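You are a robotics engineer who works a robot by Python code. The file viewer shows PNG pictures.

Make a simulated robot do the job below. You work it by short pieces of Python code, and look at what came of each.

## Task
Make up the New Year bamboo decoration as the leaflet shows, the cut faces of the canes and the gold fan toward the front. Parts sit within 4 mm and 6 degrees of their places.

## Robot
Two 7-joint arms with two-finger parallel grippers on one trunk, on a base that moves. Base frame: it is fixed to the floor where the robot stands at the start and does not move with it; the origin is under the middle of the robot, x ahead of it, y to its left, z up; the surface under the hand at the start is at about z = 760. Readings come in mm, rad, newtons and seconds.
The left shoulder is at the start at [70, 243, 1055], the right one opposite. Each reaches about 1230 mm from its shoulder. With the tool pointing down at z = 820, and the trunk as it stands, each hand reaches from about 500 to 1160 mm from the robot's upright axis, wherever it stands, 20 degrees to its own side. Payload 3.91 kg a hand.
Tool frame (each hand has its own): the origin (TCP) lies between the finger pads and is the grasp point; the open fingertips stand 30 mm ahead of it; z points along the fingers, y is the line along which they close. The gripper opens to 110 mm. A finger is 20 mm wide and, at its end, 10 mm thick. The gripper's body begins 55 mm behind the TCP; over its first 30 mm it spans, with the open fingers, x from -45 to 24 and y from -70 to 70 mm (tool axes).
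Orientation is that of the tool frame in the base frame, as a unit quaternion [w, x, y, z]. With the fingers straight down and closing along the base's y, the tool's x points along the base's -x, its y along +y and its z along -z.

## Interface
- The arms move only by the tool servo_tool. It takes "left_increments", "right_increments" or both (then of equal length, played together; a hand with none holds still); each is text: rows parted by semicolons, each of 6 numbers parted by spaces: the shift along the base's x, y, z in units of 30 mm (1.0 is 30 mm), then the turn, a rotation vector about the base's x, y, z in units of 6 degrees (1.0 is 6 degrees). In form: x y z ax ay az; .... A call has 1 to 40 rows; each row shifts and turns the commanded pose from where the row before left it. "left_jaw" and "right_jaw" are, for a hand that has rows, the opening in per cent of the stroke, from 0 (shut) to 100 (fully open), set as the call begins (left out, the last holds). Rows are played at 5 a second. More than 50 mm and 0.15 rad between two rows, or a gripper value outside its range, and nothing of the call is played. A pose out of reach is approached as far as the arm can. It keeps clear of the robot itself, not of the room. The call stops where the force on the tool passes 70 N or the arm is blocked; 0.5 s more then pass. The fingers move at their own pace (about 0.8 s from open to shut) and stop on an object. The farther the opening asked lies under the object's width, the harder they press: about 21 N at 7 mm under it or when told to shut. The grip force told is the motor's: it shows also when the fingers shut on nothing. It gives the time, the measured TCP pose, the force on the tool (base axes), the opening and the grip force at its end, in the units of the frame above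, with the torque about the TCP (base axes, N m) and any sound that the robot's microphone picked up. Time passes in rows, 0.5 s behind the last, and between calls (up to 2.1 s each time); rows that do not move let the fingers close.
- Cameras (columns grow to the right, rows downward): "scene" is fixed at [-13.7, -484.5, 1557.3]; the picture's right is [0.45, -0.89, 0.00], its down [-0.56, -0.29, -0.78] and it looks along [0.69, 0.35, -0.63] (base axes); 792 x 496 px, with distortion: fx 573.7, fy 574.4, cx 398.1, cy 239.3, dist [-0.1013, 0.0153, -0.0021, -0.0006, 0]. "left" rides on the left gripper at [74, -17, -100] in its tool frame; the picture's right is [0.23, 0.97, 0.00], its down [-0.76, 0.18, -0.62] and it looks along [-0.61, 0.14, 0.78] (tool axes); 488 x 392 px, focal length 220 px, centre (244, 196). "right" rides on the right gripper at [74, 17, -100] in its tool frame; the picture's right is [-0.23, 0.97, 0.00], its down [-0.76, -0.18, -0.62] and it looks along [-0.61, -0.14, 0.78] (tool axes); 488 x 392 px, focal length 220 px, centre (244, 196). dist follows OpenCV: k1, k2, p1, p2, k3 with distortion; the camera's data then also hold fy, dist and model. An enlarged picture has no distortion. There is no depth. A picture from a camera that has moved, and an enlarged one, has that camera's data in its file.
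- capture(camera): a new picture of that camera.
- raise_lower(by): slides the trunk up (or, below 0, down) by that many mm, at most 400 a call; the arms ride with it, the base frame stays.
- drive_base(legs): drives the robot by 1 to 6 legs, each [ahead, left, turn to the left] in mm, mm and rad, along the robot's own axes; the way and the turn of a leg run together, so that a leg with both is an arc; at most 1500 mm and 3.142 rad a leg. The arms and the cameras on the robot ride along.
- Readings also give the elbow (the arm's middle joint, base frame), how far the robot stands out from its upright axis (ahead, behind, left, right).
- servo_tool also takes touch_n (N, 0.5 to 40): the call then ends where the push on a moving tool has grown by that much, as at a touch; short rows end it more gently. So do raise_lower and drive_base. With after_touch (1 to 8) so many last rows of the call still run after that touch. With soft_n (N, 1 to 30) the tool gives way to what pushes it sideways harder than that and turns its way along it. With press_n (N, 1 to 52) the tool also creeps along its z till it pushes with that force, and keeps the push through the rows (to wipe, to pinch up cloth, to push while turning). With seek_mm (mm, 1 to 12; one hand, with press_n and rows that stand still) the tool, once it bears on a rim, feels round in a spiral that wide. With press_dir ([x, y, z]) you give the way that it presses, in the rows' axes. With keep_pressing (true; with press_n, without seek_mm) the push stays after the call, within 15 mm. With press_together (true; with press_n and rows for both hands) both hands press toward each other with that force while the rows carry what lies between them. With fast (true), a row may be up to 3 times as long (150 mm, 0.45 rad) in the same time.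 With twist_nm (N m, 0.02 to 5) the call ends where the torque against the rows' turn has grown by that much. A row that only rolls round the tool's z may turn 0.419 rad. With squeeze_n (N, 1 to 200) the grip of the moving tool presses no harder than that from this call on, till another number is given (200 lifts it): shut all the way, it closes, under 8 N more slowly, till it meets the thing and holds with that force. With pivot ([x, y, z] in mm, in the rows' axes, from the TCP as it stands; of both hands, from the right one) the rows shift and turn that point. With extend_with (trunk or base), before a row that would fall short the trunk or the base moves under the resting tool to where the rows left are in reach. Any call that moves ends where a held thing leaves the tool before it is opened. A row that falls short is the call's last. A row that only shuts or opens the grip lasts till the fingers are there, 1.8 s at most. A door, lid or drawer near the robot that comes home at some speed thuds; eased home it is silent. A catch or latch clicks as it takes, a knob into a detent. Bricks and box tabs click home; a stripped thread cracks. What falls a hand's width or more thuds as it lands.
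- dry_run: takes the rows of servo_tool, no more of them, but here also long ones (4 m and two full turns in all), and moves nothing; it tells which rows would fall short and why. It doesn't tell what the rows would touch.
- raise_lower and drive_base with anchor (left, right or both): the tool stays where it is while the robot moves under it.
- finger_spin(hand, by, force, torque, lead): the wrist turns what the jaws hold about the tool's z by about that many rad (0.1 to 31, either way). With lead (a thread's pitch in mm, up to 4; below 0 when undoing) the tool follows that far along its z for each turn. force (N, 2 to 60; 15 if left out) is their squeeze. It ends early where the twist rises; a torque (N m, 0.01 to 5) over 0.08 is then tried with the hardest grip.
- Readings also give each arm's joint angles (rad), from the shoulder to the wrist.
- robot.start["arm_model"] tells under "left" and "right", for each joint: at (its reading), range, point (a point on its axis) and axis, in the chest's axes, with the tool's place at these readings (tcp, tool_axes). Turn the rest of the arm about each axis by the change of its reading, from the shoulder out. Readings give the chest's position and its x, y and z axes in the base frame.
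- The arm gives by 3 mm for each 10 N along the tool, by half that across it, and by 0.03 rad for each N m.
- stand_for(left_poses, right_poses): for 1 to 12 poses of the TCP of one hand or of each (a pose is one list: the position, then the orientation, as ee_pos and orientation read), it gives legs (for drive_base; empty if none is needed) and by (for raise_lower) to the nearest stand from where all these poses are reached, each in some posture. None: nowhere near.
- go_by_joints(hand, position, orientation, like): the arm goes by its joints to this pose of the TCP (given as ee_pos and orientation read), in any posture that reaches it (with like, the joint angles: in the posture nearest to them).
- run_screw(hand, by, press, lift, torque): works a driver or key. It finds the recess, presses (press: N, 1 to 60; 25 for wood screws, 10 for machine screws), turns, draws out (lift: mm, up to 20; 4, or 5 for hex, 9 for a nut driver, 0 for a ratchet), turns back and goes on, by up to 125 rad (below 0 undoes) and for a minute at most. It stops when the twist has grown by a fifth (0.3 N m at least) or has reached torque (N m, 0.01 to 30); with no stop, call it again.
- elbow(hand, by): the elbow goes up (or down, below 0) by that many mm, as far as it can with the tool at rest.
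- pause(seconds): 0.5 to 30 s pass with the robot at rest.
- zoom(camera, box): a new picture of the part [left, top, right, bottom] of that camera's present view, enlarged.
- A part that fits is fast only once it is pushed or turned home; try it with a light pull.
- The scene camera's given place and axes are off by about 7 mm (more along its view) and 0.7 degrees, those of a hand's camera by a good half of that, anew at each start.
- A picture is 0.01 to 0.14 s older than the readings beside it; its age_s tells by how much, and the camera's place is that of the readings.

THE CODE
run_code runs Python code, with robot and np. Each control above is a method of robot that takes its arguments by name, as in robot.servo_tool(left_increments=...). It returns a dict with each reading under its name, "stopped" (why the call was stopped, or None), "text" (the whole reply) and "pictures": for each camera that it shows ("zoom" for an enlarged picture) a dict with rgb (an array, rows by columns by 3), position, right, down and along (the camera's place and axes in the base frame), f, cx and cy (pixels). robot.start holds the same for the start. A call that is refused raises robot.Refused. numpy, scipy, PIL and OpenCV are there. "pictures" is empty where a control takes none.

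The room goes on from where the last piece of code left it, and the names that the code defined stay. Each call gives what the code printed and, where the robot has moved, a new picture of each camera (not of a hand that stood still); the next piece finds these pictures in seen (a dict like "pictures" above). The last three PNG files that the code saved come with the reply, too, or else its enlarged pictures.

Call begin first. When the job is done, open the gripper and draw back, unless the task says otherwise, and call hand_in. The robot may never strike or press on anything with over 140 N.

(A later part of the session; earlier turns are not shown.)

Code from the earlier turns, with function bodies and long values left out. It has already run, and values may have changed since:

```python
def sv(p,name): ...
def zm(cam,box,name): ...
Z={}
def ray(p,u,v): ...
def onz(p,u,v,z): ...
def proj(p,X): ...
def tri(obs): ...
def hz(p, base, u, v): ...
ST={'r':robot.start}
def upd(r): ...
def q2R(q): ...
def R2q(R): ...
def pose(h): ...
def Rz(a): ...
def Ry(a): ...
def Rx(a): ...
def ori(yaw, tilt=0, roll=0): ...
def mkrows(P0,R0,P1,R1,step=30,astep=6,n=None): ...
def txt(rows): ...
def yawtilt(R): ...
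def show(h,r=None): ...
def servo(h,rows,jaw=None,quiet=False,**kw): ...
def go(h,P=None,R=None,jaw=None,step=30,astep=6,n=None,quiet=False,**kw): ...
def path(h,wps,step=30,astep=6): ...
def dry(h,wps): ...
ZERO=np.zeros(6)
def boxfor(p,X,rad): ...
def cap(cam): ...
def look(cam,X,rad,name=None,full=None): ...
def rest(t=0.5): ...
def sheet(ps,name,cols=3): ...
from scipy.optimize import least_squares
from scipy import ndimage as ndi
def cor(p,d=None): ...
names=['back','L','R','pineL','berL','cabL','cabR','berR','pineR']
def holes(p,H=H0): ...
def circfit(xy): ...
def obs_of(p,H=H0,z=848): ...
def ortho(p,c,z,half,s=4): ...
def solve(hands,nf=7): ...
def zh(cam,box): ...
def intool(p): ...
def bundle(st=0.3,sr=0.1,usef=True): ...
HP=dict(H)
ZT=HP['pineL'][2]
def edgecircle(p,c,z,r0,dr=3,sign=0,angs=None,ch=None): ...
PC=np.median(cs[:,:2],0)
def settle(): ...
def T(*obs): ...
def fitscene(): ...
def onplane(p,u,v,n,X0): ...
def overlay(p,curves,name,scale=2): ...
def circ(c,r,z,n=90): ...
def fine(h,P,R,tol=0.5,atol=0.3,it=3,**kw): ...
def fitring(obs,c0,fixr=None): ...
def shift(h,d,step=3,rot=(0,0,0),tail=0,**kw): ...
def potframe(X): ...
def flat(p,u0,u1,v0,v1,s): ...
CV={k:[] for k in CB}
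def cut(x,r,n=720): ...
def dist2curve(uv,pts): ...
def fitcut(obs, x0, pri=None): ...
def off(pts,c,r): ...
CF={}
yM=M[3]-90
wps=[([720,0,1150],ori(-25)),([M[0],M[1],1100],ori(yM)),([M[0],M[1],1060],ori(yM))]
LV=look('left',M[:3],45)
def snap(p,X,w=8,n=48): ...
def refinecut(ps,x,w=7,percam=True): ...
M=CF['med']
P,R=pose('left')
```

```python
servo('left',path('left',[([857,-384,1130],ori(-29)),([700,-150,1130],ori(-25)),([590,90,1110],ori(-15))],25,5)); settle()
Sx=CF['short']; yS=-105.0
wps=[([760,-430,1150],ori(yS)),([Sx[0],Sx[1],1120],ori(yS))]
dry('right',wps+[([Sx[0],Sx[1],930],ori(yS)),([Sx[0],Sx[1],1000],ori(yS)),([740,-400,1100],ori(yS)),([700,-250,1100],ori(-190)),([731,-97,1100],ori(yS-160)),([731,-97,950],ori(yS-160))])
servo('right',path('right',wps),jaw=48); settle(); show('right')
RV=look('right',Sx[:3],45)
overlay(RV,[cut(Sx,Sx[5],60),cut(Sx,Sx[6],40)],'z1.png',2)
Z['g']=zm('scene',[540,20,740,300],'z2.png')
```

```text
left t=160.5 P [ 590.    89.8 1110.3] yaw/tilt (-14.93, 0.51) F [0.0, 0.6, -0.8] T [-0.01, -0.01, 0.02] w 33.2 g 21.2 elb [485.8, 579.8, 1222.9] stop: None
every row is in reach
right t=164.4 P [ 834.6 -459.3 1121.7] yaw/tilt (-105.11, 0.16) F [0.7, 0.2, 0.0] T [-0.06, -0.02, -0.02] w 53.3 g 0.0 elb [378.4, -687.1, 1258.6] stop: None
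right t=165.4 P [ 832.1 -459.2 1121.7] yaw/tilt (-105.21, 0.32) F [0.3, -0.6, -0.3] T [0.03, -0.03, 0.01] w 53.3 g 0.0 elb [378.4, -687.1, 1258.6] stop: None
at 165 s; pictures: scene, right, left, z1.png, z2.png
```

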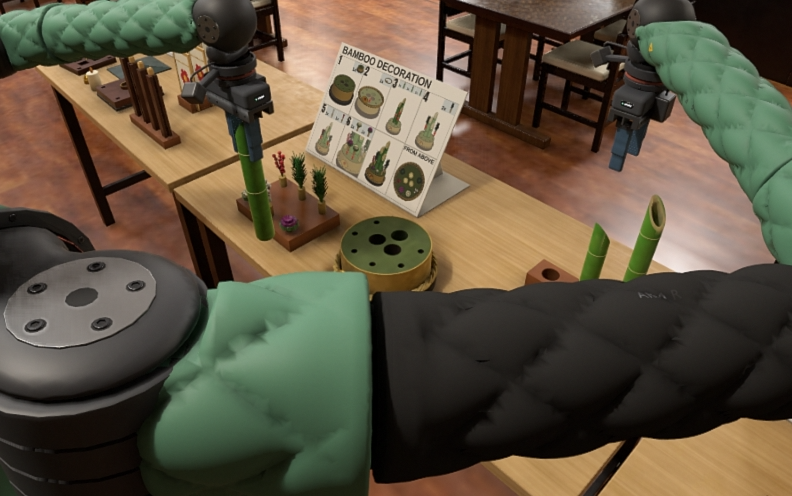

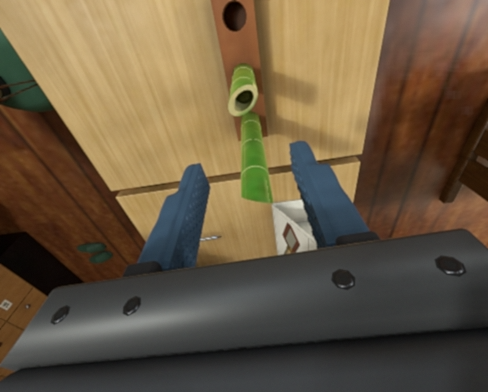

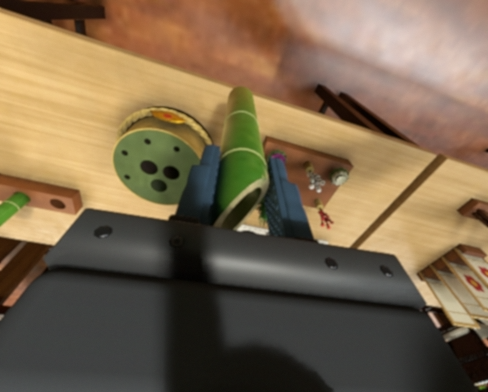

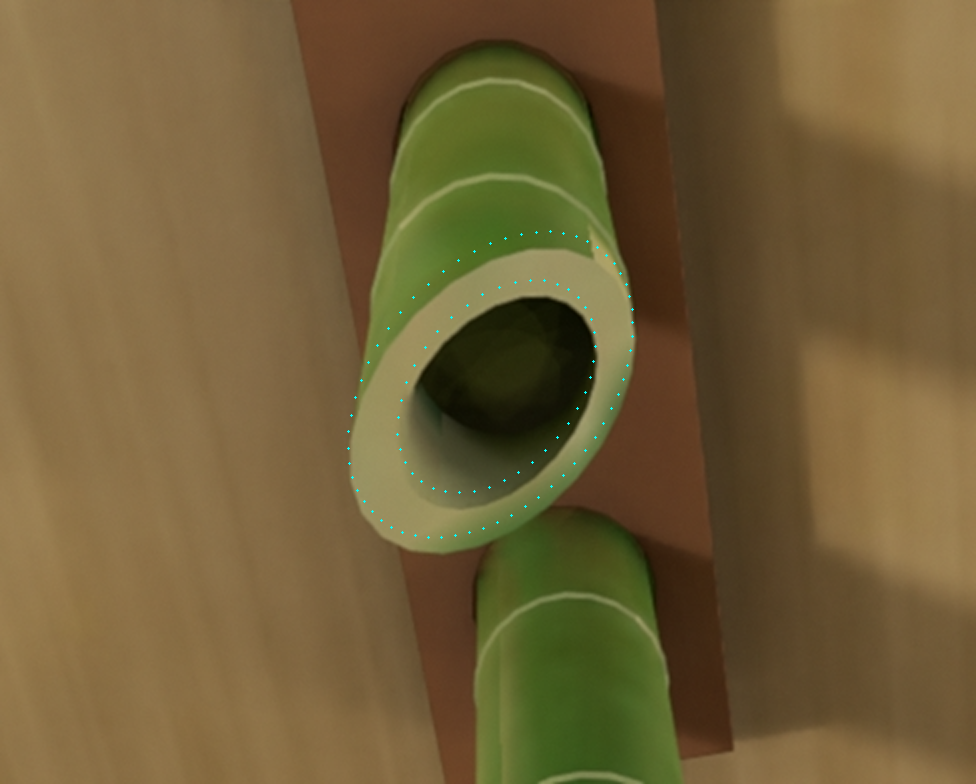

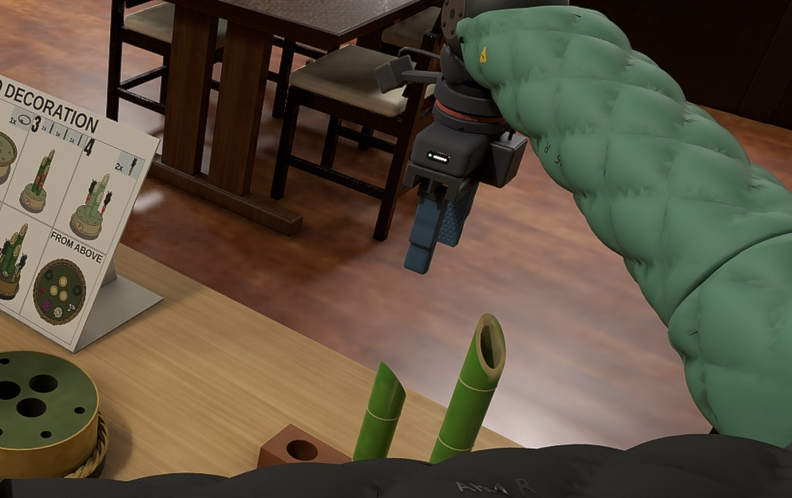

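```python
r=shift('right',[-0.3,-1.0,-1121.7+1000],step=6,touch_n=3); settle(); show('right')
Z['g']=zm('scene',[560,90,700,270],'z2.png')
RV=look('right',Sx[:3],45)
overlay(RV,[cut(Sx,Sx[5],60),cut(Sx,Sx[6],40)],'z1.png',2)
```

```text
right t=170.7 P [ 832.2 -459.   999.6] yaw/tilt (-105.11, 0.26) F [0.7, -0.9, 0.4] T [-0.01, -0.03, 0.0] w 53.3 g 0.0 elb [375.7, -684.8, 1220.8] stop: None
right t=171.7 P [ 832.  -459.4  999.5] yaw/tilt (-105.11, 0.26) F [-0.5, 0.2, 0.0] T [0.03, 0.05, 0.02] w 53.3 g 0.1 elb [374.1, -684.7, 1217.6] stop: None
at 172 s; pictures: scene, right, z2.png, z1.png
```

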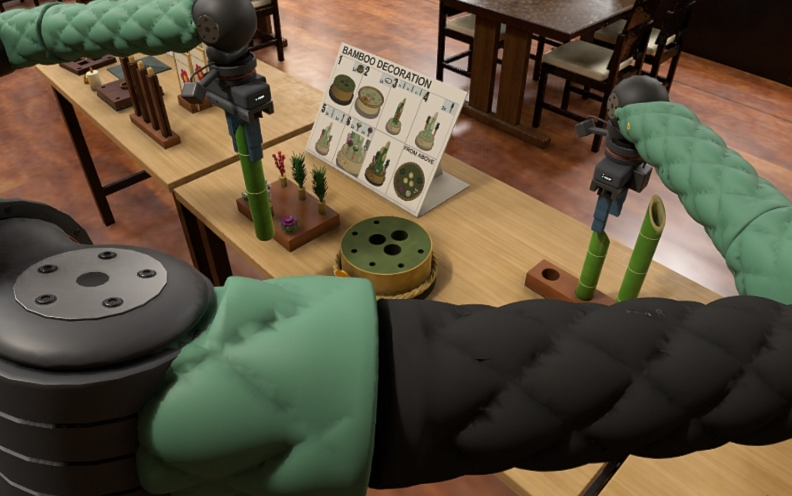

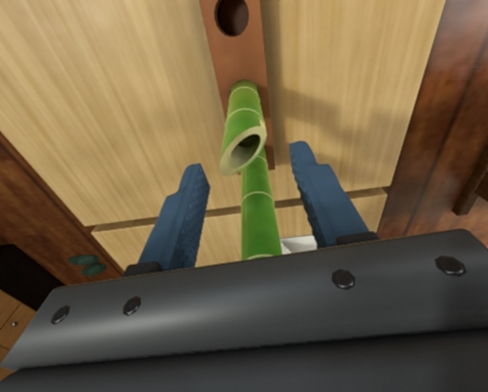

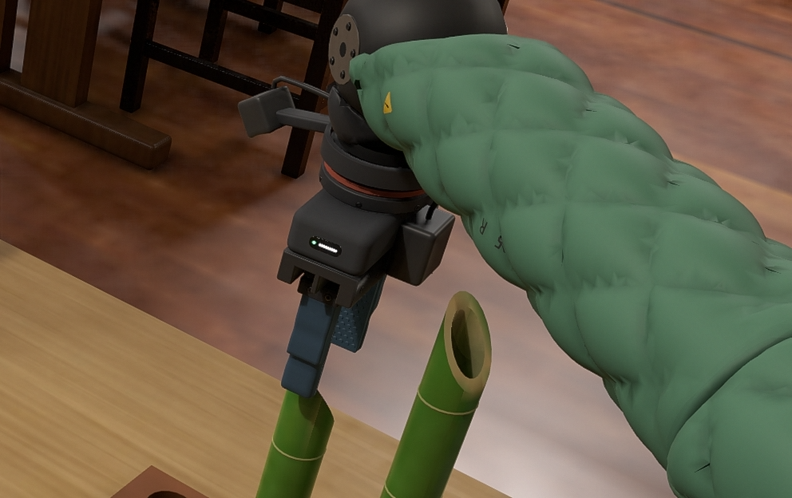

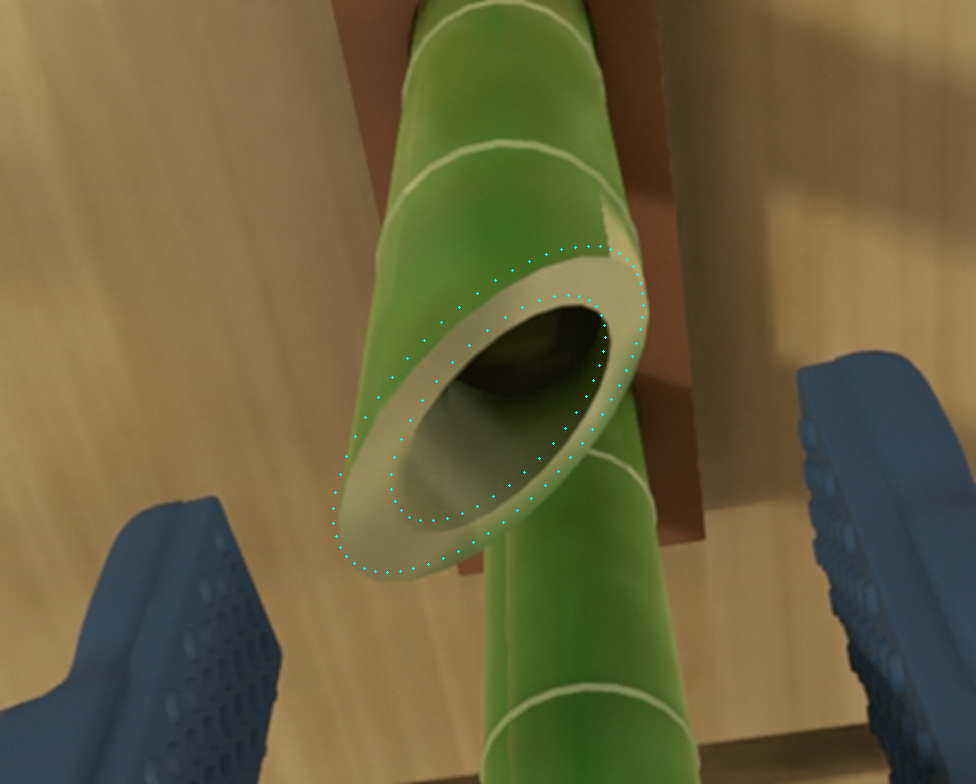

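```python
P,R=pose('right'); sc2=cor(Z['g'])
for uv in [(437,237),(418,284),(455,214)]:
    print([ (R.T@(onplane(sc2,*uv,R[:,1],P+R[:,1]*y)-P)).round(0).tolist() for y in (-25,-15,0,25)])
print('tall in tool',R.T@(CF['tall'][:3]-P))
x=refinecut([RV],Sx,w=9); print(R.T@(x[:3]-P))
r=shift('right',[x[0]-P[0],x[1]-P[1],0],tail=2)
r=shift('right',[0,0,930-P[2]],step=3,touch_n=3); settle(); show('right')
Z['g']=zm('scene',[560,110,700,290],'z2.png')
```

```text
[[-47.0, -25.0, -99.0], [-44.0, -15.0, -94.0], [-40.0, 0.0, -85.0], [-34.0, 25.0, -70.0]]
[[-45.0, -25.0, -67.0], [-42.0, -15.0, -61.0], [-38.0, 0.0, -52.0], [-32.0, 25.0, -36.0]]
[[-52.0, -25.0, -117.0], [-49.0, -15.0, -111.0], [-45.0, 0.0, -102.0], [-39.0, 25.0, -88.0]]
tall in tool [-77.5  -5.3 -32.9]
[865.46, -394.71, 1090.37, -41.09, 1.27, -0.0, 0.0] [0. 0. 0.] med 6.207087451840467e-07
[ 71.1  15.8 -90.9]
right t=177.9 P [ 866.7 -393.   998. ] yaw/tilt (-105.21, 0.16) F [-0.7, 0.2, -0.4] T [-0.03, -0.01, 0.0] w 53.3 g 0.1 elb [420.5, -646.2, 1213.6] stop: None
right t=183.0 P [ 866.1 -392.6  928.4] yaw/tilt (-105.21, 0.16) F [-0.3, 0.6, -0.2] T [0.0, 0.0, 0.0] w 53.3 g 0.1 elb [422.9, -639.1, 1184.8] stop: None
right t=184.0 P [ 866.1 -392.5  928.6] yaw/tilt (-105.21, 0.26) F [0.9, -0.5, 0.4] T [0.02, 0.0, 0.0] w 53.3 g 0.0 elb [422.9, -639.1, 1184.8] stop: None
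at 184 s; pictures: scene, right, z2.png
```

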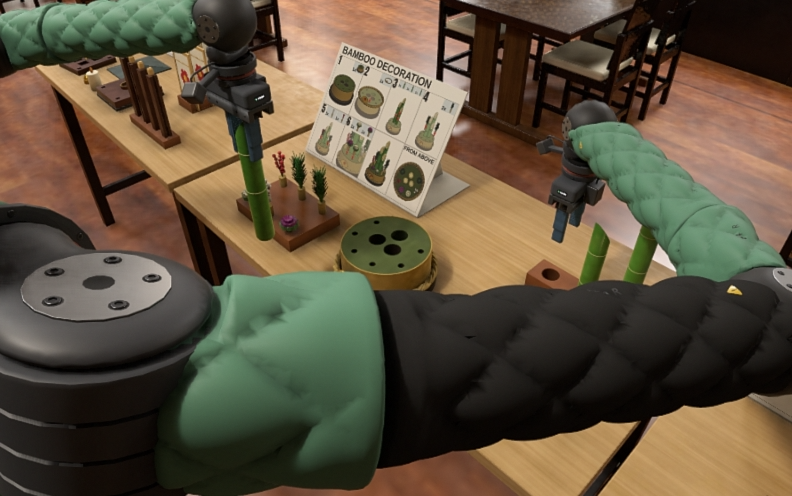

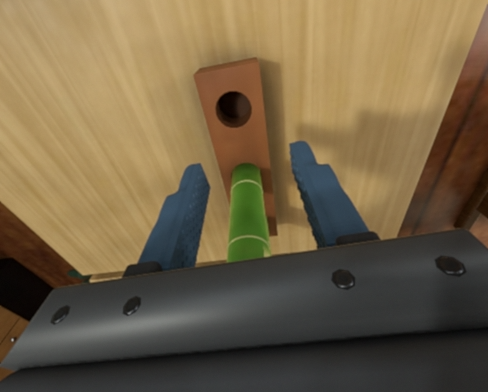

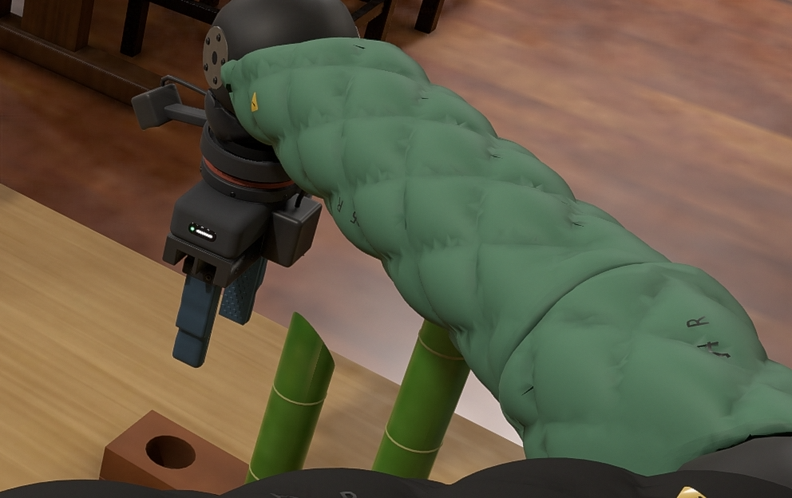

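```python
def fitxy(p,x,w=9):
    # only x,y free; guarded
    y=x.copy()
    for it in range(2):
        po,pi=snap(p,cut(y,y[5]),w),snap(p,cut(y,y[6]),w); pc=cor(p)
        def res(q):
            z=np.r_[q,y[2:]]; return np.r_[dist2curve(proj(pc,cut(z,z[5])),np.array(po)),dist2curve(proj(pc,cut(z,z[6])),np.array(pi))]
        s=least_squares(res,y[:2],loss='soft_l1'); y[:2]=s.x
    assert np.linalg.norm(y[:2]-x[:2])<4,(y,x)
    print('fitxy',y[:2],'delta',y[:2]-x[:2],'px',round(np.median(abs(s.fun)),2)); return y
shift('right',[0,0,80],step=15)
go('right',[Sx[0],Sx[1],1008],ori(yS),step=10); settle(); show('right')
RV=look('right',Sx[:3],45); x=fitxy(RV,Sx); P,R=pose('right'); d=x[:2]-P[:2]; print(d); assert np.linalg.norm(d)<5
shift('right',[d[0],d[1],0],tail=2)
r=shift('right',[0,0,932-P[2]],step=3,touch_n=3); settle(); show('right')
Z['g']=zm('scene',[560,110,700,290],'z2.png')
```

```text
right t=185.6 P [ 865.6 -392.9 1010.4] yaw/tilt (-105.21, 0.26) F [0.5, -0.2, 0.8] T [-0.01, 0.03, 0.01] w 53.3 g 0.0 elb [424.0, -647.2, 1215.7] stop: None
right t=187.7 P [ 832.3 -457.6 1005.9] yaw/tilt (-105.11, 0.32) F [0.1, -0.5, -0.6] T [-0.01, -0.01, 0.02] w 53.3 g 0.0 elb [375.6, -685.0, 1221.5] stop: None
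right t=188.7 P [ 832.6 -458.  1006.2] yaw/tilt (-105.28, 0.32) F [-0.2, 0.4, -0.2] T [0.02, 0.03, 0.03] w 53.3 g 0.1 elb [375.6, -685.0, 1221.5] stop: None
fitxy [ 832.3 -459.8] delta [-0.4 -0.5] px 0.24
[-0.3 -1.8]
right t=189.3 P [ 833.4 -461.1 1005.9] yaw/tilt (-105.11, 0.32) F [-0.1, 0.2, 0.2] T [-0.02, 0.0, 0.01] w 53.3 g 0.0 elb [375.6, -685.0, 1221.5] stop: None
right t=194.7 P [ 833.3 -461.3  931.1] yaw/tilt (-105.27, 0.26) F [0.9, 0.8, 0.2] T [0.01, 0.02, 0.0] w 53.3 g 0.0 elb [374.8, -682.2, 1193.3] stop: None
right t=195.7 P [ 833.2 -461.3  931.2] yaw/tilt (-105.27, 0.26) F [-0.3, 0.1, -0.6] T [-0.02, -0.01, 0.06] w 53.3 g 0.1 elb [374.8, -682.2, 1193.3] stop: None
at 196 s; pictures: scene, right, z2.png
```

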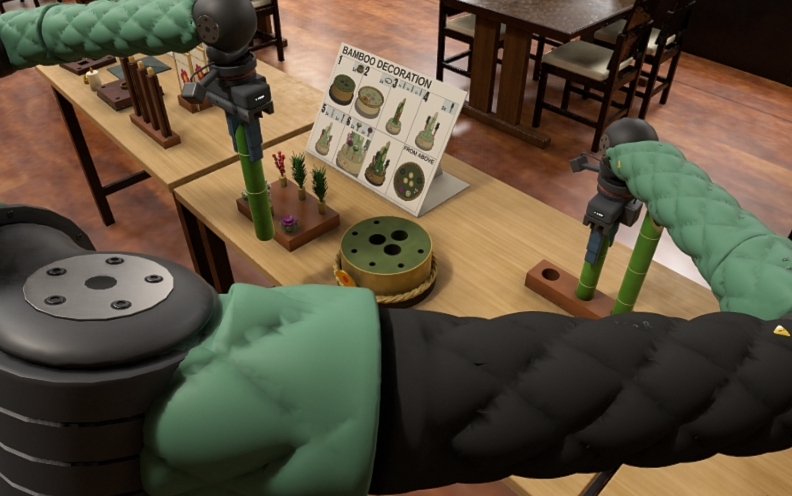

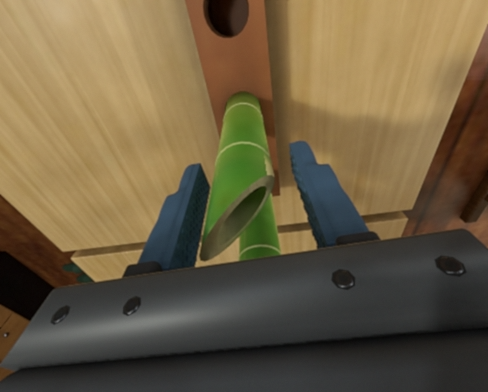

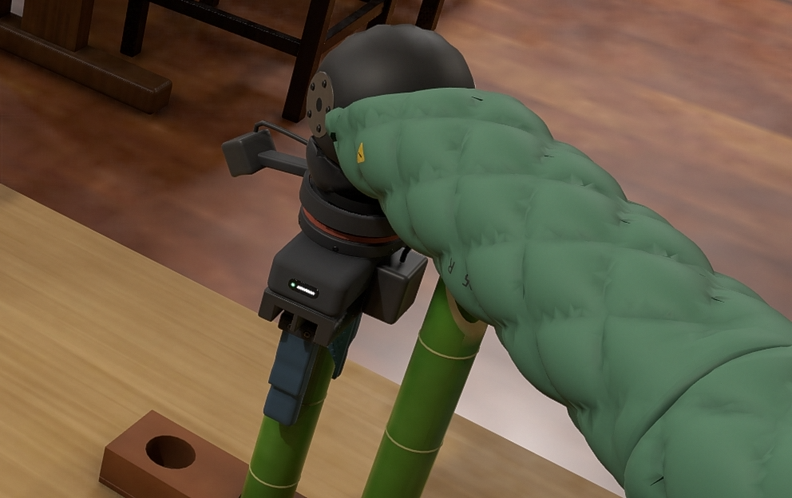

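```python
servo('right',[ZERO]*7,jaw=0); settle(); show('right')
GS=pose('right'); RV0=zh('right',[180,70,310,270])
r=shift('right',[0,0,45],step=3,touch_n=6)
if not r['stopped']:
    r=shift('right',[0,0,125],step=15); settle(); show('right')
RV1=zh('right',[180,70,310,270]); sheet([RV0,RV1],'z1.png',2)
```

```text
right t=197.7 P [ 833.8 -461.3  931.1] yaw/tilt (-105.11, 0.11) F [0.1, 0.0, 0.0] T [0.01, 0.06, -0.03] w 33.2 g 20.6 elb [378.5, -675.5, 1193.7] stop: None
right t=198.7 P [ 833.8 -461.3  931.1] yaw/tilt (-105.11, 0.11) F [-1.2, 0.8, -0.3] T [-0.01, 0.02, 0.03] w 33.2 g 21.6 elb [378.5, -675.5, 1193.7] stop: None
right t=202.1 P [ 833.1 -461.1  975.7] yaw/tilt (-105.11, 0.23) F [-0.6, 0.0, -0.2] T [0.03, 0.0, 0.0] w 33.0 g 20.8 elb [375.1, -682.1, 1212.3] stop: None
right t=204.4 P [ 833.1 -461.6 1102.1] yaw/tilt (-105.11, 0.23) F [0.1, 0.3, -1.0] T [-0.01, 0.03, -0.03] w 33.0 g 21.0 elb [379.2, -686.5, 1253.5] stop: None
right t=205.4 P [ 833.8 -460.7 1103.1] yaw/tilt (-105.11, 0.11) F [-0.5, -0.2, -0.7] T [-0.02, 0.05, 0.02] w 33.0 g 21.1 elb [376.0, -687.1, 1255.3] stop: None
at 205 s; pictures: scene, right, z1.png
```

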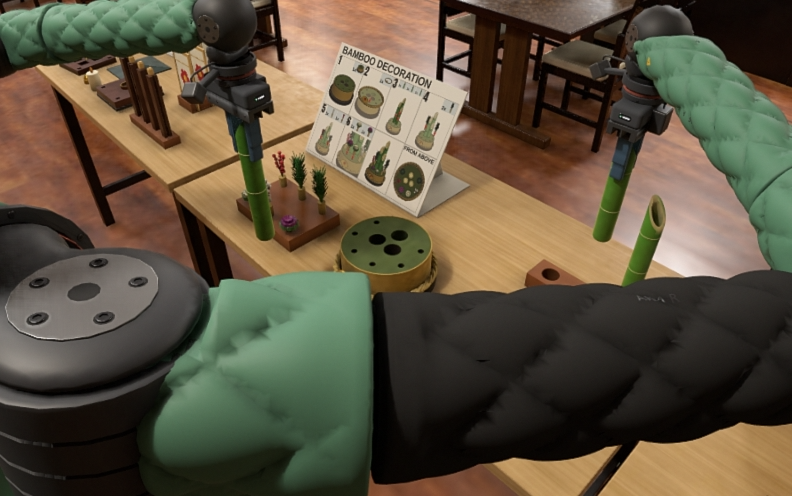

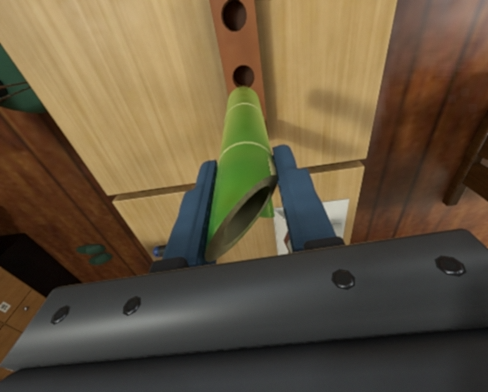

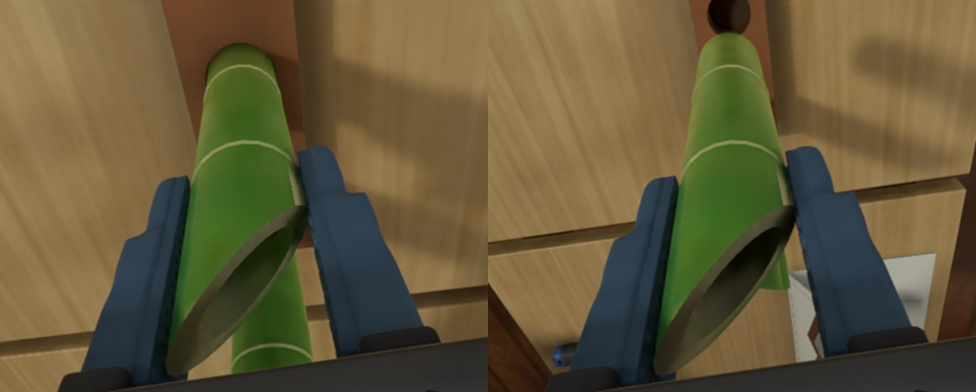

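```python
def fitcutpose(ps,x,w=8,lim=8):
    y=x.copy()
    for it in range(3):
        obs=[(cor(p),np.array(snap(p,cut(y,y[5]),w)),np.array(snap(p,cut(y,y[6]),w))) for p in ps]
        def res(q):
            z=np.r_[q,y[4:]]; e=[]
            for pc,po,pi in obs:
                e+=list(dist2curve(proj(pc,cut(z,z[5])),po))+list(dist2curve(proj(pc,cut(z,z[6])),pi))
            return np.r_[e,(q[:3]-x[:3])/2]
        s=least_squares(res,y[:4],loss='soft_l1'); y[:4]=s.x; w=max(3,w-2)
    print('cutpose',np.round(y[:4],2).tolist(),'delta',y[:4]-x[:4],'px',round(np.median(abs(s.fun)),2))
    assert np.linalg.norm(y[:3]-x[:3])<lim
    return y
RV1=zh('right',[190,160,300,270])
x=Sx.copy(); P,R=pose('right'); x[:3]+=P-GS[0]
x=fitcutpose([RV1],x,12); overlay(RV1,[cut(x,x[5],60),cut(x,x[6],40)],'z1.png',2)
relS=x[3]-yawtilt(R)[0]; print(relS, R.T@(x[:3]-P))
yT=161.0-66.2-360
wps=[([800,-380,1103],ori(yS)),([740,-250,1090],ori(-190)),([HP['R'][0],HP['R'][1],1060],ori(yT)),([HP['R'][0],HP['R'][1],1022],ori(yT))]
dry('right',wps)
servo('right',path('right',wps,20,5)); settle(); show('right'); print(ST['r']['right_joint angles'])
Z['g']=zm('scene',[360,205,430,270],'z2.png')
LV=look('left',HP['R']+[0,0,10],55,'z3.png')
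```

```text
cutpose [833.42, -459.34, 1117.28, -37.04] delta [ 0.7 -0.6  0.1  1.8] px 1.4
68.07478351668414 [  1.2  -0.7 -14.2]
every row is in reach
right t=214.5 P [ 730.2  -99.4 1020.5] yaw/tilt (95.11, 0.23) F [0.8, -0.2, -0.7] T [0.02, -0.03, 0.03] w 33.0 g 20.9 elb [497.9, -548.6, 1174.5] stop: None
right t=215.5 P [ 730.1  -99.5 1020.1] yaw/tilt (95.11, 0.11) F [0.8, 0.2, -0.8] T [0.02, 0.01, 0.0] w 33.0 g 21.1 elb [497.9, -548.6, 1174.5] stop: None
[1.278, 0.667, -1.353, 1.895, -1.791, 1.669, 2.674]
at 215 s; pictures: scene, right, z1.png, z2.png, z3.png
```

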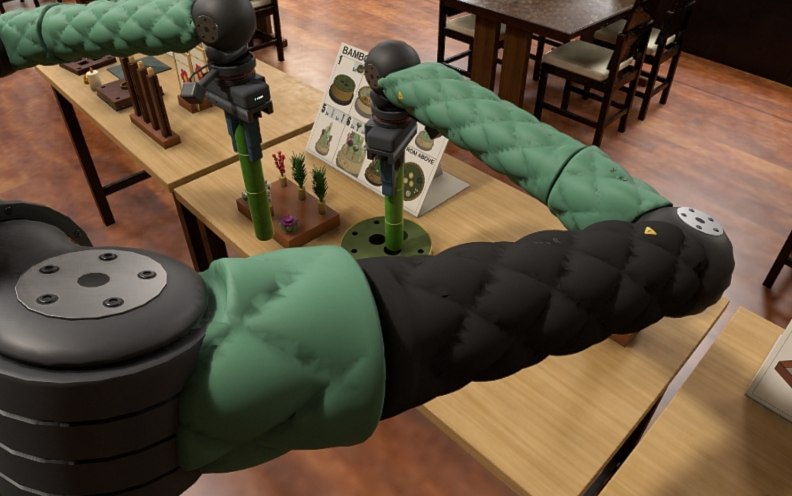

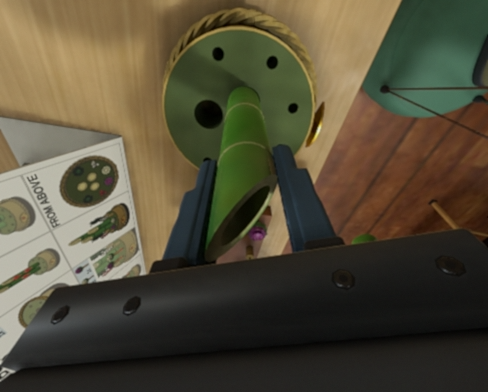

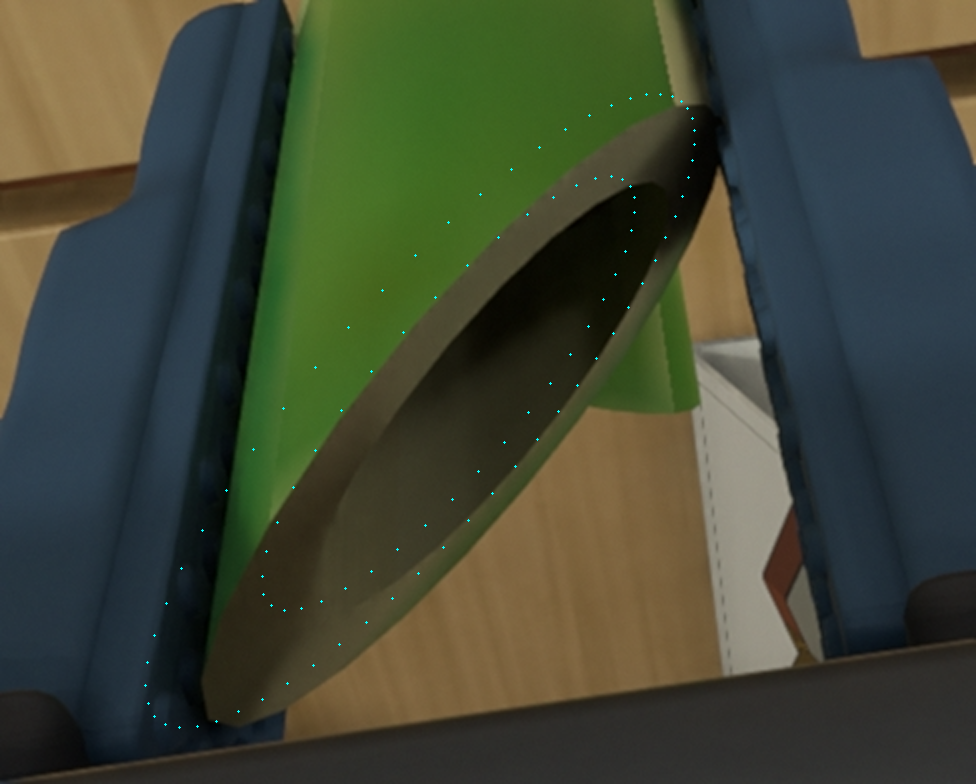

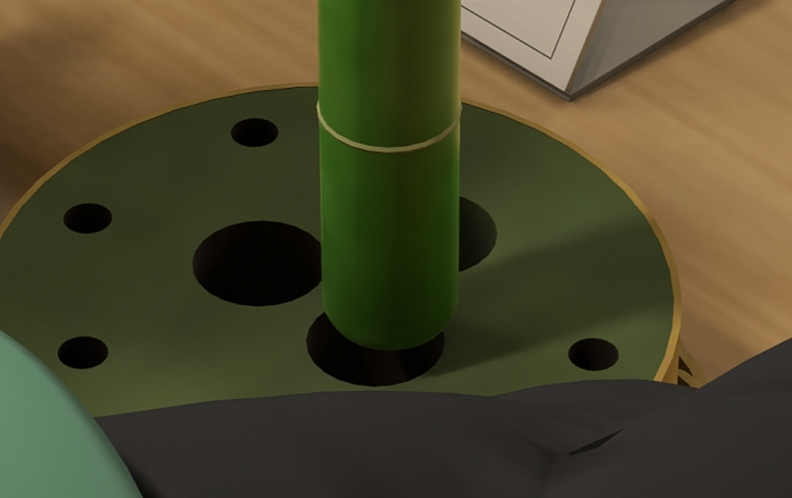

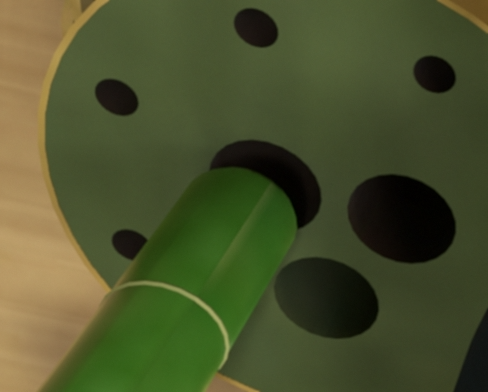

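```python
def prof(im,uv): return np.stack([ndi.map_coordinates(im[...,c],[uv[:,1],uv[:,0]],order=3,mode='nearest') for c in range(3)],1)
def silh(p,base,zs,r=17,w=5,axis=np.array([0,0,1.]),sh=np.zeros(3)):
    pc=cor(p); pc['position']=pc['position']+sh
    im=ndi.gaussian_filter(np.asarray(p['rgb']).astype(float),(0.7,0.7,0)); out=[]
    for z in zs:
        A=np.array(base,float)+axis*(z-base[2])/axis[2]; n=np.cross(axis,A-pc['position']); n/=np.linalg.norm(n); e=[]
        for sg in (-1,1):
            s=sg*r+np.arange(-w,w,0.05); uv=proj(pc,A+s[:,None]*n)
            if uv.min()<1 or uv[:,0].max()>im.shape[1]-2 or uv[:,1].max()>im.shape[0]-2: break
            g=np.linalg.norm(np.gradient(prof(im,uv),axis=0),axis=1); e.append(s[np.argmax(g)])
        if len(e)==2: out.append((z,(e[0]+e[1])/2,(e[1]-e[0])/2))
    return n,np.array(out)
def linefit(o,z0,r=17,tol=0.7):
    k=abs(o[:,2]-r)<tol; o=o[k]
    s=least_squares(lambda q:q[0]+q[1]*(o[:,0]-z0)-o[:,1],[0,0],loss='cauchy',f_scale=0.15)
    return s.x,len(o),round(float(np.median(o[:,2])),2),round(float(np.median(abs(s.fun))),2)
def camshift(p,use):
    ds=[]
    for nm in use:
        rr=17.1 if nm in names[:3] else 6.1; c=HP[nm][:2]
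        try:
            for w in (3,1.2):
                c=circfit(edgecircle(p,c,ZT,rr,w,1))[:2]
            ds.append(HP[nm][:2]-c)
        except Exception as e: pass
    ds=np.array(ds); print('camshift',np.round(ds,1).tolist()); return np.r_[np.median(ds,0),0]
def alignment(views,target,zs,r=17,w=5,tol=0.7):
    N=[];B=[]
    for p,use in views:
        sh=camshift(p,use); n,o=silh(p,target,zs,r,w,sh=sh); q,cnt,rr,sd=linefit(o,target[2],r,tol); print(' n',np.round(n,2).tolist(),'off %.2f slope %.2f deg'%(q[0],np.degrees(q[1])),cnt,rr,sd)
        N.append(n[:2]);B.append(q)
    X=np.linalg.lstsq(np.array(N),np.array(B),rcond=None)[0]
    print('foot offset',np.round(X[:,0],2).tolist(),'lean deg',np.round(np.degrees(X[:,1]),2).tolist()); return X[:,0],X[:,1]
pts_o=[(700,104),(719,140),(700,230),(600,385),(440,565),(300,700),(235,725),(203,680),(255,550),(400,345),(560,185),(640,123)]
pts_i=[(645,184),(560,240),(440,360),(345,490),(590,365),(470,515)]
pc=cor(RV1); po=(np.array(pts_o)+.5)/2-.5; pi_=(np.array(pts_i)+.5)/2-.5
s=least_squares(lambda q:np.r_[dist2curve(proj(pc,cut(np.r_[q,x[4:]],x[5])),po),dist2curve(proj(pc,cut(np.r_[q,x[4:]],x[6])),pi_)],x[:4],loss='soft_l1'); x2=np.r_[s.x,x[4:]]; print(x2,s.fun)
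x2=fitcutpose([RV1],x2,4); P,R=RV1['tcp']; relS=x2[3]-yawtilt(R)[0]; print(relS,R.T@(x2[:3]-P))
overlay(RV1,[cut(x2,x[5],60),cut(x2,x[6],40)],'z1.png',2)
Z['g']=zm('scene',[340,170,450,260],'z2.png'); LV=look('left',HP['R']+[0,0,35],75,'z3.png')
o,l=alignment([(Z['g'],['L','pineL','berL','cabL','pineR']),(LV,['L','cabL','cabR','berR'])],HP['R'],np.arange(865,960,3.))
```

```text
[ 835.3 -461.5 1116.7  -39.3    1.5   17.    11.9] [ 1.5 -4.2 -0.6 -2.8 -5.4  2.1  1.8 -0.9 -1.2 -0.4 -0.7  1.6  1.6 -1.6 -0.8  0.8 -2.5  0.1]
cutpose [835.22, -461.45, 1116.58, -38.71] delta [-0.1  0.  -0.1  0.6] px 0.79
66.39625859846745 [ -0.3   1.6 -13.5]
camshift [[-0.9, 0.3], [-1.0, -0.1], [-0.8, 0.2], [-0.7, 0.4], [-0.8, -0.1]]
 n [-0.46, 0.89, 0.0] off -3.73 slope 0.23 deg 30 17.02 0.03
camshift [[-1.5, 0.5], [-1.6, 0.1], [-1.5, -0.0], [-1.3, -0.1]]
 n [0.65, 0.76, -0.0] off -0.81 slope -1.20 deg 14 16.99 0.12
foot offset [2.28, -3.02] lean deg [-1.34, -0.44]
at 215 s; pictures: z1.png, z2.png, z3.png
```

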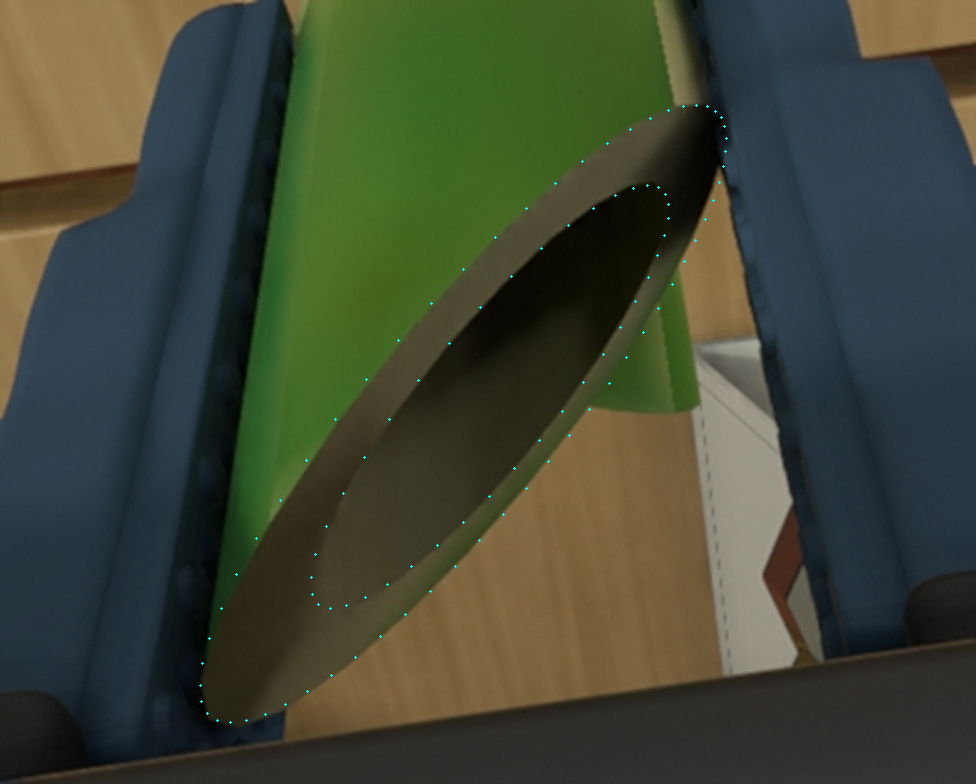

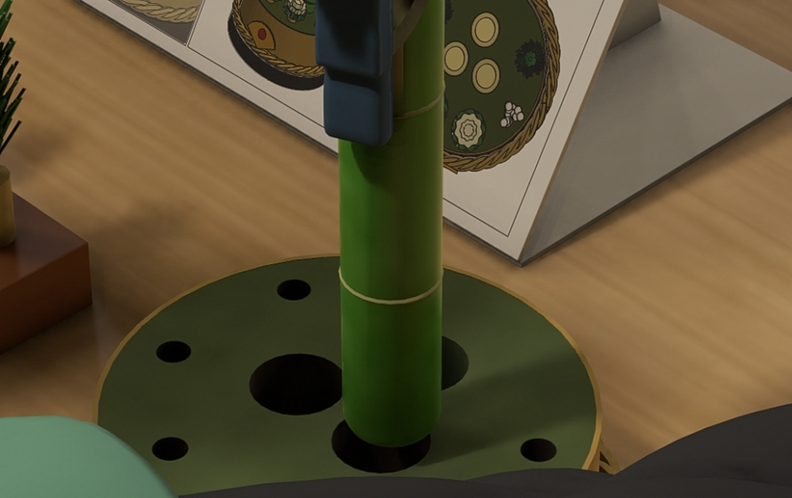

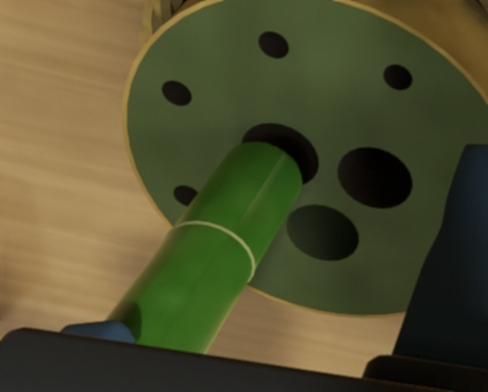

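```python
RV=zh('right',[180,40,310,170]); sv(RV,'z1.png')
o,l=alignment([(Z['g'],['L','pineL','berL','cabL','pineR']),(LV,['L','cabL','cabR','berR']),(RV,['back','berR','pineR','cabR'])],HP['R'],np.arange(865,975,3.))
n,oo=silh(RV,HP['R'],np.arange(865,985,6.)); print(np.round(oo,2).tolist())
n,oo=silh(LV,HP['R'],np.arange(865,985,6.)); print(np.round(oo,2).tolist())
```

```text
camshift [[-0.9, 0.3], [-1.0, -0.1], [-0.8, 0.2], [-0.7, 0.4], [-0.8, -0.1]]
 n [-0.46, 0.89, 0.0] off -3.70 slope 0.20 deg 34 17.02 0.04
camshift [[-1.5, 0.5], [-1.6, 0.1], [-1.5, -0.0], [-1.3, -0.1]]
 n [0.65, 0.76, -0.0] off -0.73 slope -1.29 deg 15 16.98 0.11
camshift [[-0.7, -0.1], [-0.6, -0.5], [-0.6, -0.4], [-0.8, -0.4]]
 n [-0.99, 0.13, 0.0] off -3.98 slope 2.94 deg 3 17.32 0.02
foot offset [3.12, -3.06] lean deg [-2.38, -0.38]
[[865.0, -0.98, 13.78], [871.0, -2.7, 15.6], [877.0, -3.15, 17.3], [883.0, -2.05, 18.3], [889.0, -1.93, 18.57], [895.0, -1.75, 18.9], [901.0, -2.23, 18.57], [907.0, -2.03, 18.42], [913.0, -1.95, 18.05], [919.0, -1.48, 18.42], [925.0, -1.9, 18.0], [931.0, -1.75, 18.1], [937.0, -1.7, 18.05], [943.0, -1.53, 18.12], [949.0, -1.45, 18.1], [955.0, -1.28, 18.22], [961.0, -0.43, 18.97], [967.0, 0.37, 18.02], [973.0, -0.88, 18.37], [979.0, -0.6, 18.85]]
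[[865.0, -0.95, 16.7], [871.0, 0.77, 18.47], [877.0, -0.38, 17.38], [883.0, -0.5, 17.2], [889.0, 0.35, 18.25], [895.0, -1.48, 16.88], [901.0, -1.55, 16.9], [907.0, -1.05, 16.4], [913.0, -0.83, 13.28], [919.0, -1.73, 16.88], [925.0, -1.53, 17.17], [931.0, -1.6, 16.3], [937.0, -1.85, 16.15], [943.0, -2.03, 15.98], [949.0, -2.18, 16.03], [955.0, -2.3, 16.05], [961.0, -2.45, 16.2], [967.0, -2.6, 16.3], [973.0, 1.2, 20.15], [979.0, 4.12, 16.28]]
at 215 s; pictures: z1.png
```

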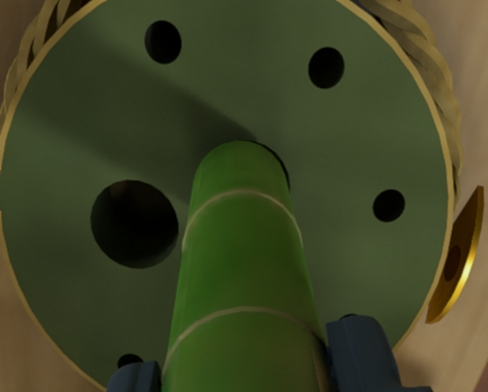

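```python
for k in HP: HP[k]=HP[k]+[0.85,-0.15,0]
PC=PC+[0.85,-0.15]
def correct(h,o,l,dz=0,dyaw=0,zref=None):
    P,R=pose(h); L=P[2]-(ZT if zref is None else zref); o=np.array(o); l=np.array(l)
    d=np.r_[-o-l*L,dz]; assert np.linalg.norm(d[:2])<12 and np.linalg.norm(l)<0.1
    return shift(h,d,step=2,rot=(np.degrees(l[1]),-np.degrees(l[0]),dyaw),tail=3)
correct('right',[2.3,-3.0],np.radians([-0.8,-0.3]),dz=-5,dyaw=-0.4); settle(); show('right')
def viewsS():
    global LV,RV
    Z['g']=zm('scene',[340,170,450,260],'z2.png'); LV=look('left',HP['R']+[0,0,35],75,'z3.png'); RV=zh('right',[180,40,310,170])
    return alignment([(Z['g'],['L','pineL','berL','cabL','pineR']),(LV,['L','cabL','cabR','berR'])],HP['R'],np.arange(858,965,3.),w=2.5,tol=1.2)
o,l=viewsS()
sh=camshift(RV,['back','berR','pineR','cabR']); n,oo=silh(RV,HP['R'],np.arange(870,950,4.),17.5,2.5,sh=sh); print(n,linefit(oo,ZT,17.6,1))
```

```text
right t=216.9 P [ 729.5  -95.7 1015. ] yaw/tilt (94.62, 0.98) F [0.3, -0.1, -0.8] T [0.01, 0.01, -0.02] w 33.0 g 21.0 elb [502.7, -542.4, 1169.4] stop: None
right t=217.9 P [ 729.6  -95.7 1014.9] yaw/tilt (94.62, 0.98) F [-0.8, 0.3, 0.0] T [-0.04, -0.02, -0.01] w 33.0 g 21.0 elb [502.7, -542.4, 1169.4] stop: None
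camshift [[0.1, 0.0], [-0.1, -0.2], [0.0, 0.1], [0.1, 0.3], [0.1, -0.3]]
 n [-0.46, 0.89, 0.0] off 0.15 slope 0.24 deg 35 17.05 0.03
camshift [[-0.6, 0.3], [-0.7, -0.0], [-0.6, -0.2], [-0.4, -0.3]]
 n [0.65, 0.76, -0.0] off -1.67 slope 0.07 deg 34 16.76 0.16
foot offset [-1.72, -0.73] lean deg [-0.13, 0.2]
camshift [[0.5, -0.6], [0.8, -1.0], [0.7, -0.8], [0.7, -1.0]]
[-1.   0.1  0. ] (array([ 2.1, -0. ]), 18, 17.6, 0.1)
at 218 s; pictures: scene, right, z2.png, z3.png
```

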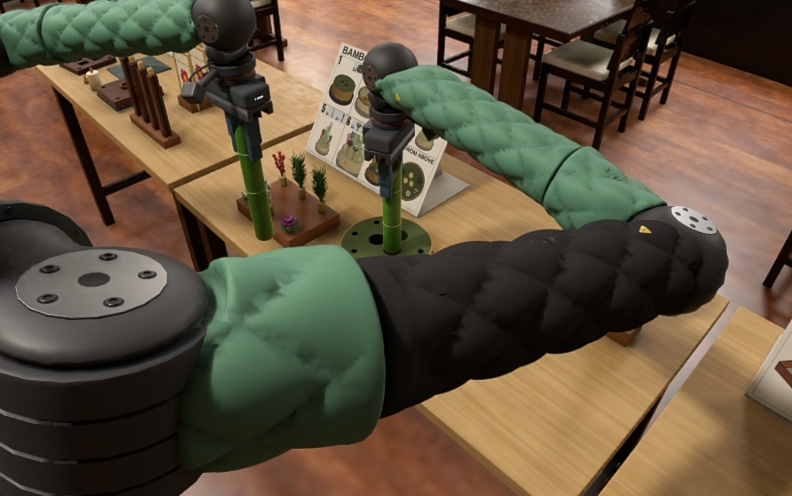

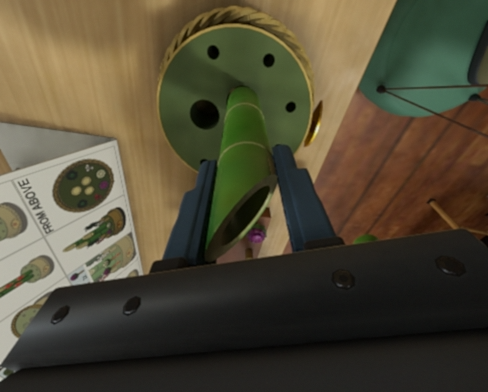

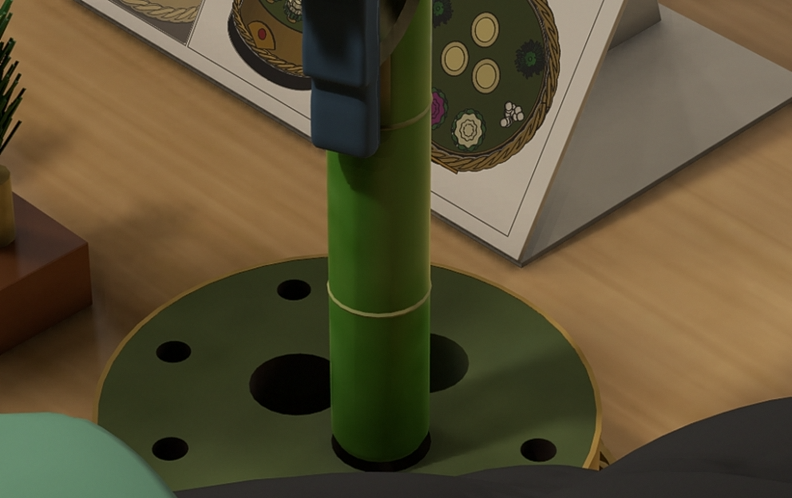

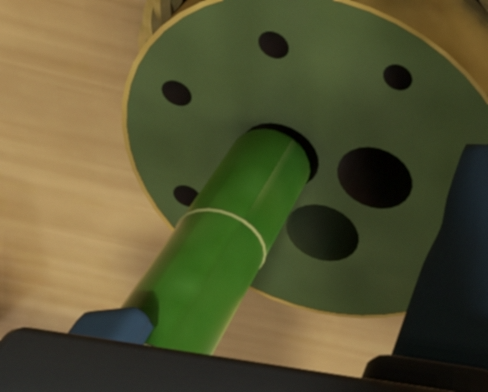

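```python
shift('right',[1.8,0.6,0],tail=3); settle(); o,l=viewsS()
if np.linalg.norm(o)<1.2:
    r=shift('right',[0,0,-24],step=1.5,touch_n=5); settle(); show('right')
    o,l=viewsS()
```

```text
right t=218.8 P [ 731.8  -95.9 1015. ] yaw/tilt (94.62, 0.98) F [0.1, 0.0, -0.4] T [0.03, 0.02, -0.03] w 33.0 g 21.1 elb [505.2, -542.3, 1169.9] stop: None
camshift [[0.1, -0.0], [-0.1, -0.2], [0.0, 0.1], [0.1, 0.3], [0.1, -0.3]]
 n [-0.46, 0.89, 0.0] off -0.54 slope 0.15 deg 36 17.0 0.05
camshift [[-0.6, 0.3], [-0.7, -0.0], [-0.6, -0.2], [-0.4, -0.3]]
 n [0.65, 0.76, -0.0] off -0.48 slope 0.09 deg 33 16.77 0.11
foot offset [-0.02, -0.62] lean deg [-0.03, 0.15]
right t=223.3 P [732.1 -95.2 991.3] yaw/tilt (94.62, 0.98) F [0.0, 0.6, -0.6] T [0.0, 0.01, -0.01] w 33.0 g 20.9 elb [501.9, -542.2, 1161.1] stop: None
right t=224.3 P [732.1 -95.2 991.5] yaw/tilt (94.62, 0.98) F [0.4, -0.4, -0.1] T [0.02, -0.01, -0.03] w 33.0 g 20.9 elb [501.9, -542.2, 1161.1] stop: None
camshift [[0.1, 0.0], [-0.1, -0.2], [0.0, 0.1], [0.1, 0.3], [0.1, -0.3]]
 n [-0.46, 0.89, 0.0] off -0.66 slope 0.21 deg 31 17.02 0.04
camshift [[-0.6, 0.3], [-0.7, 0.0], [-0.6, -0.2], [-0.4, -0.3]]
 n [0.65, 0.76, -0.0] off -0.21 slope 0.20 deg 27 16.88 0.26
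foot offset [0.33, -0.57] lean deg [0.02, 0.24]
at 224 s; pictures: scene, right, z2.png, z3.png
```

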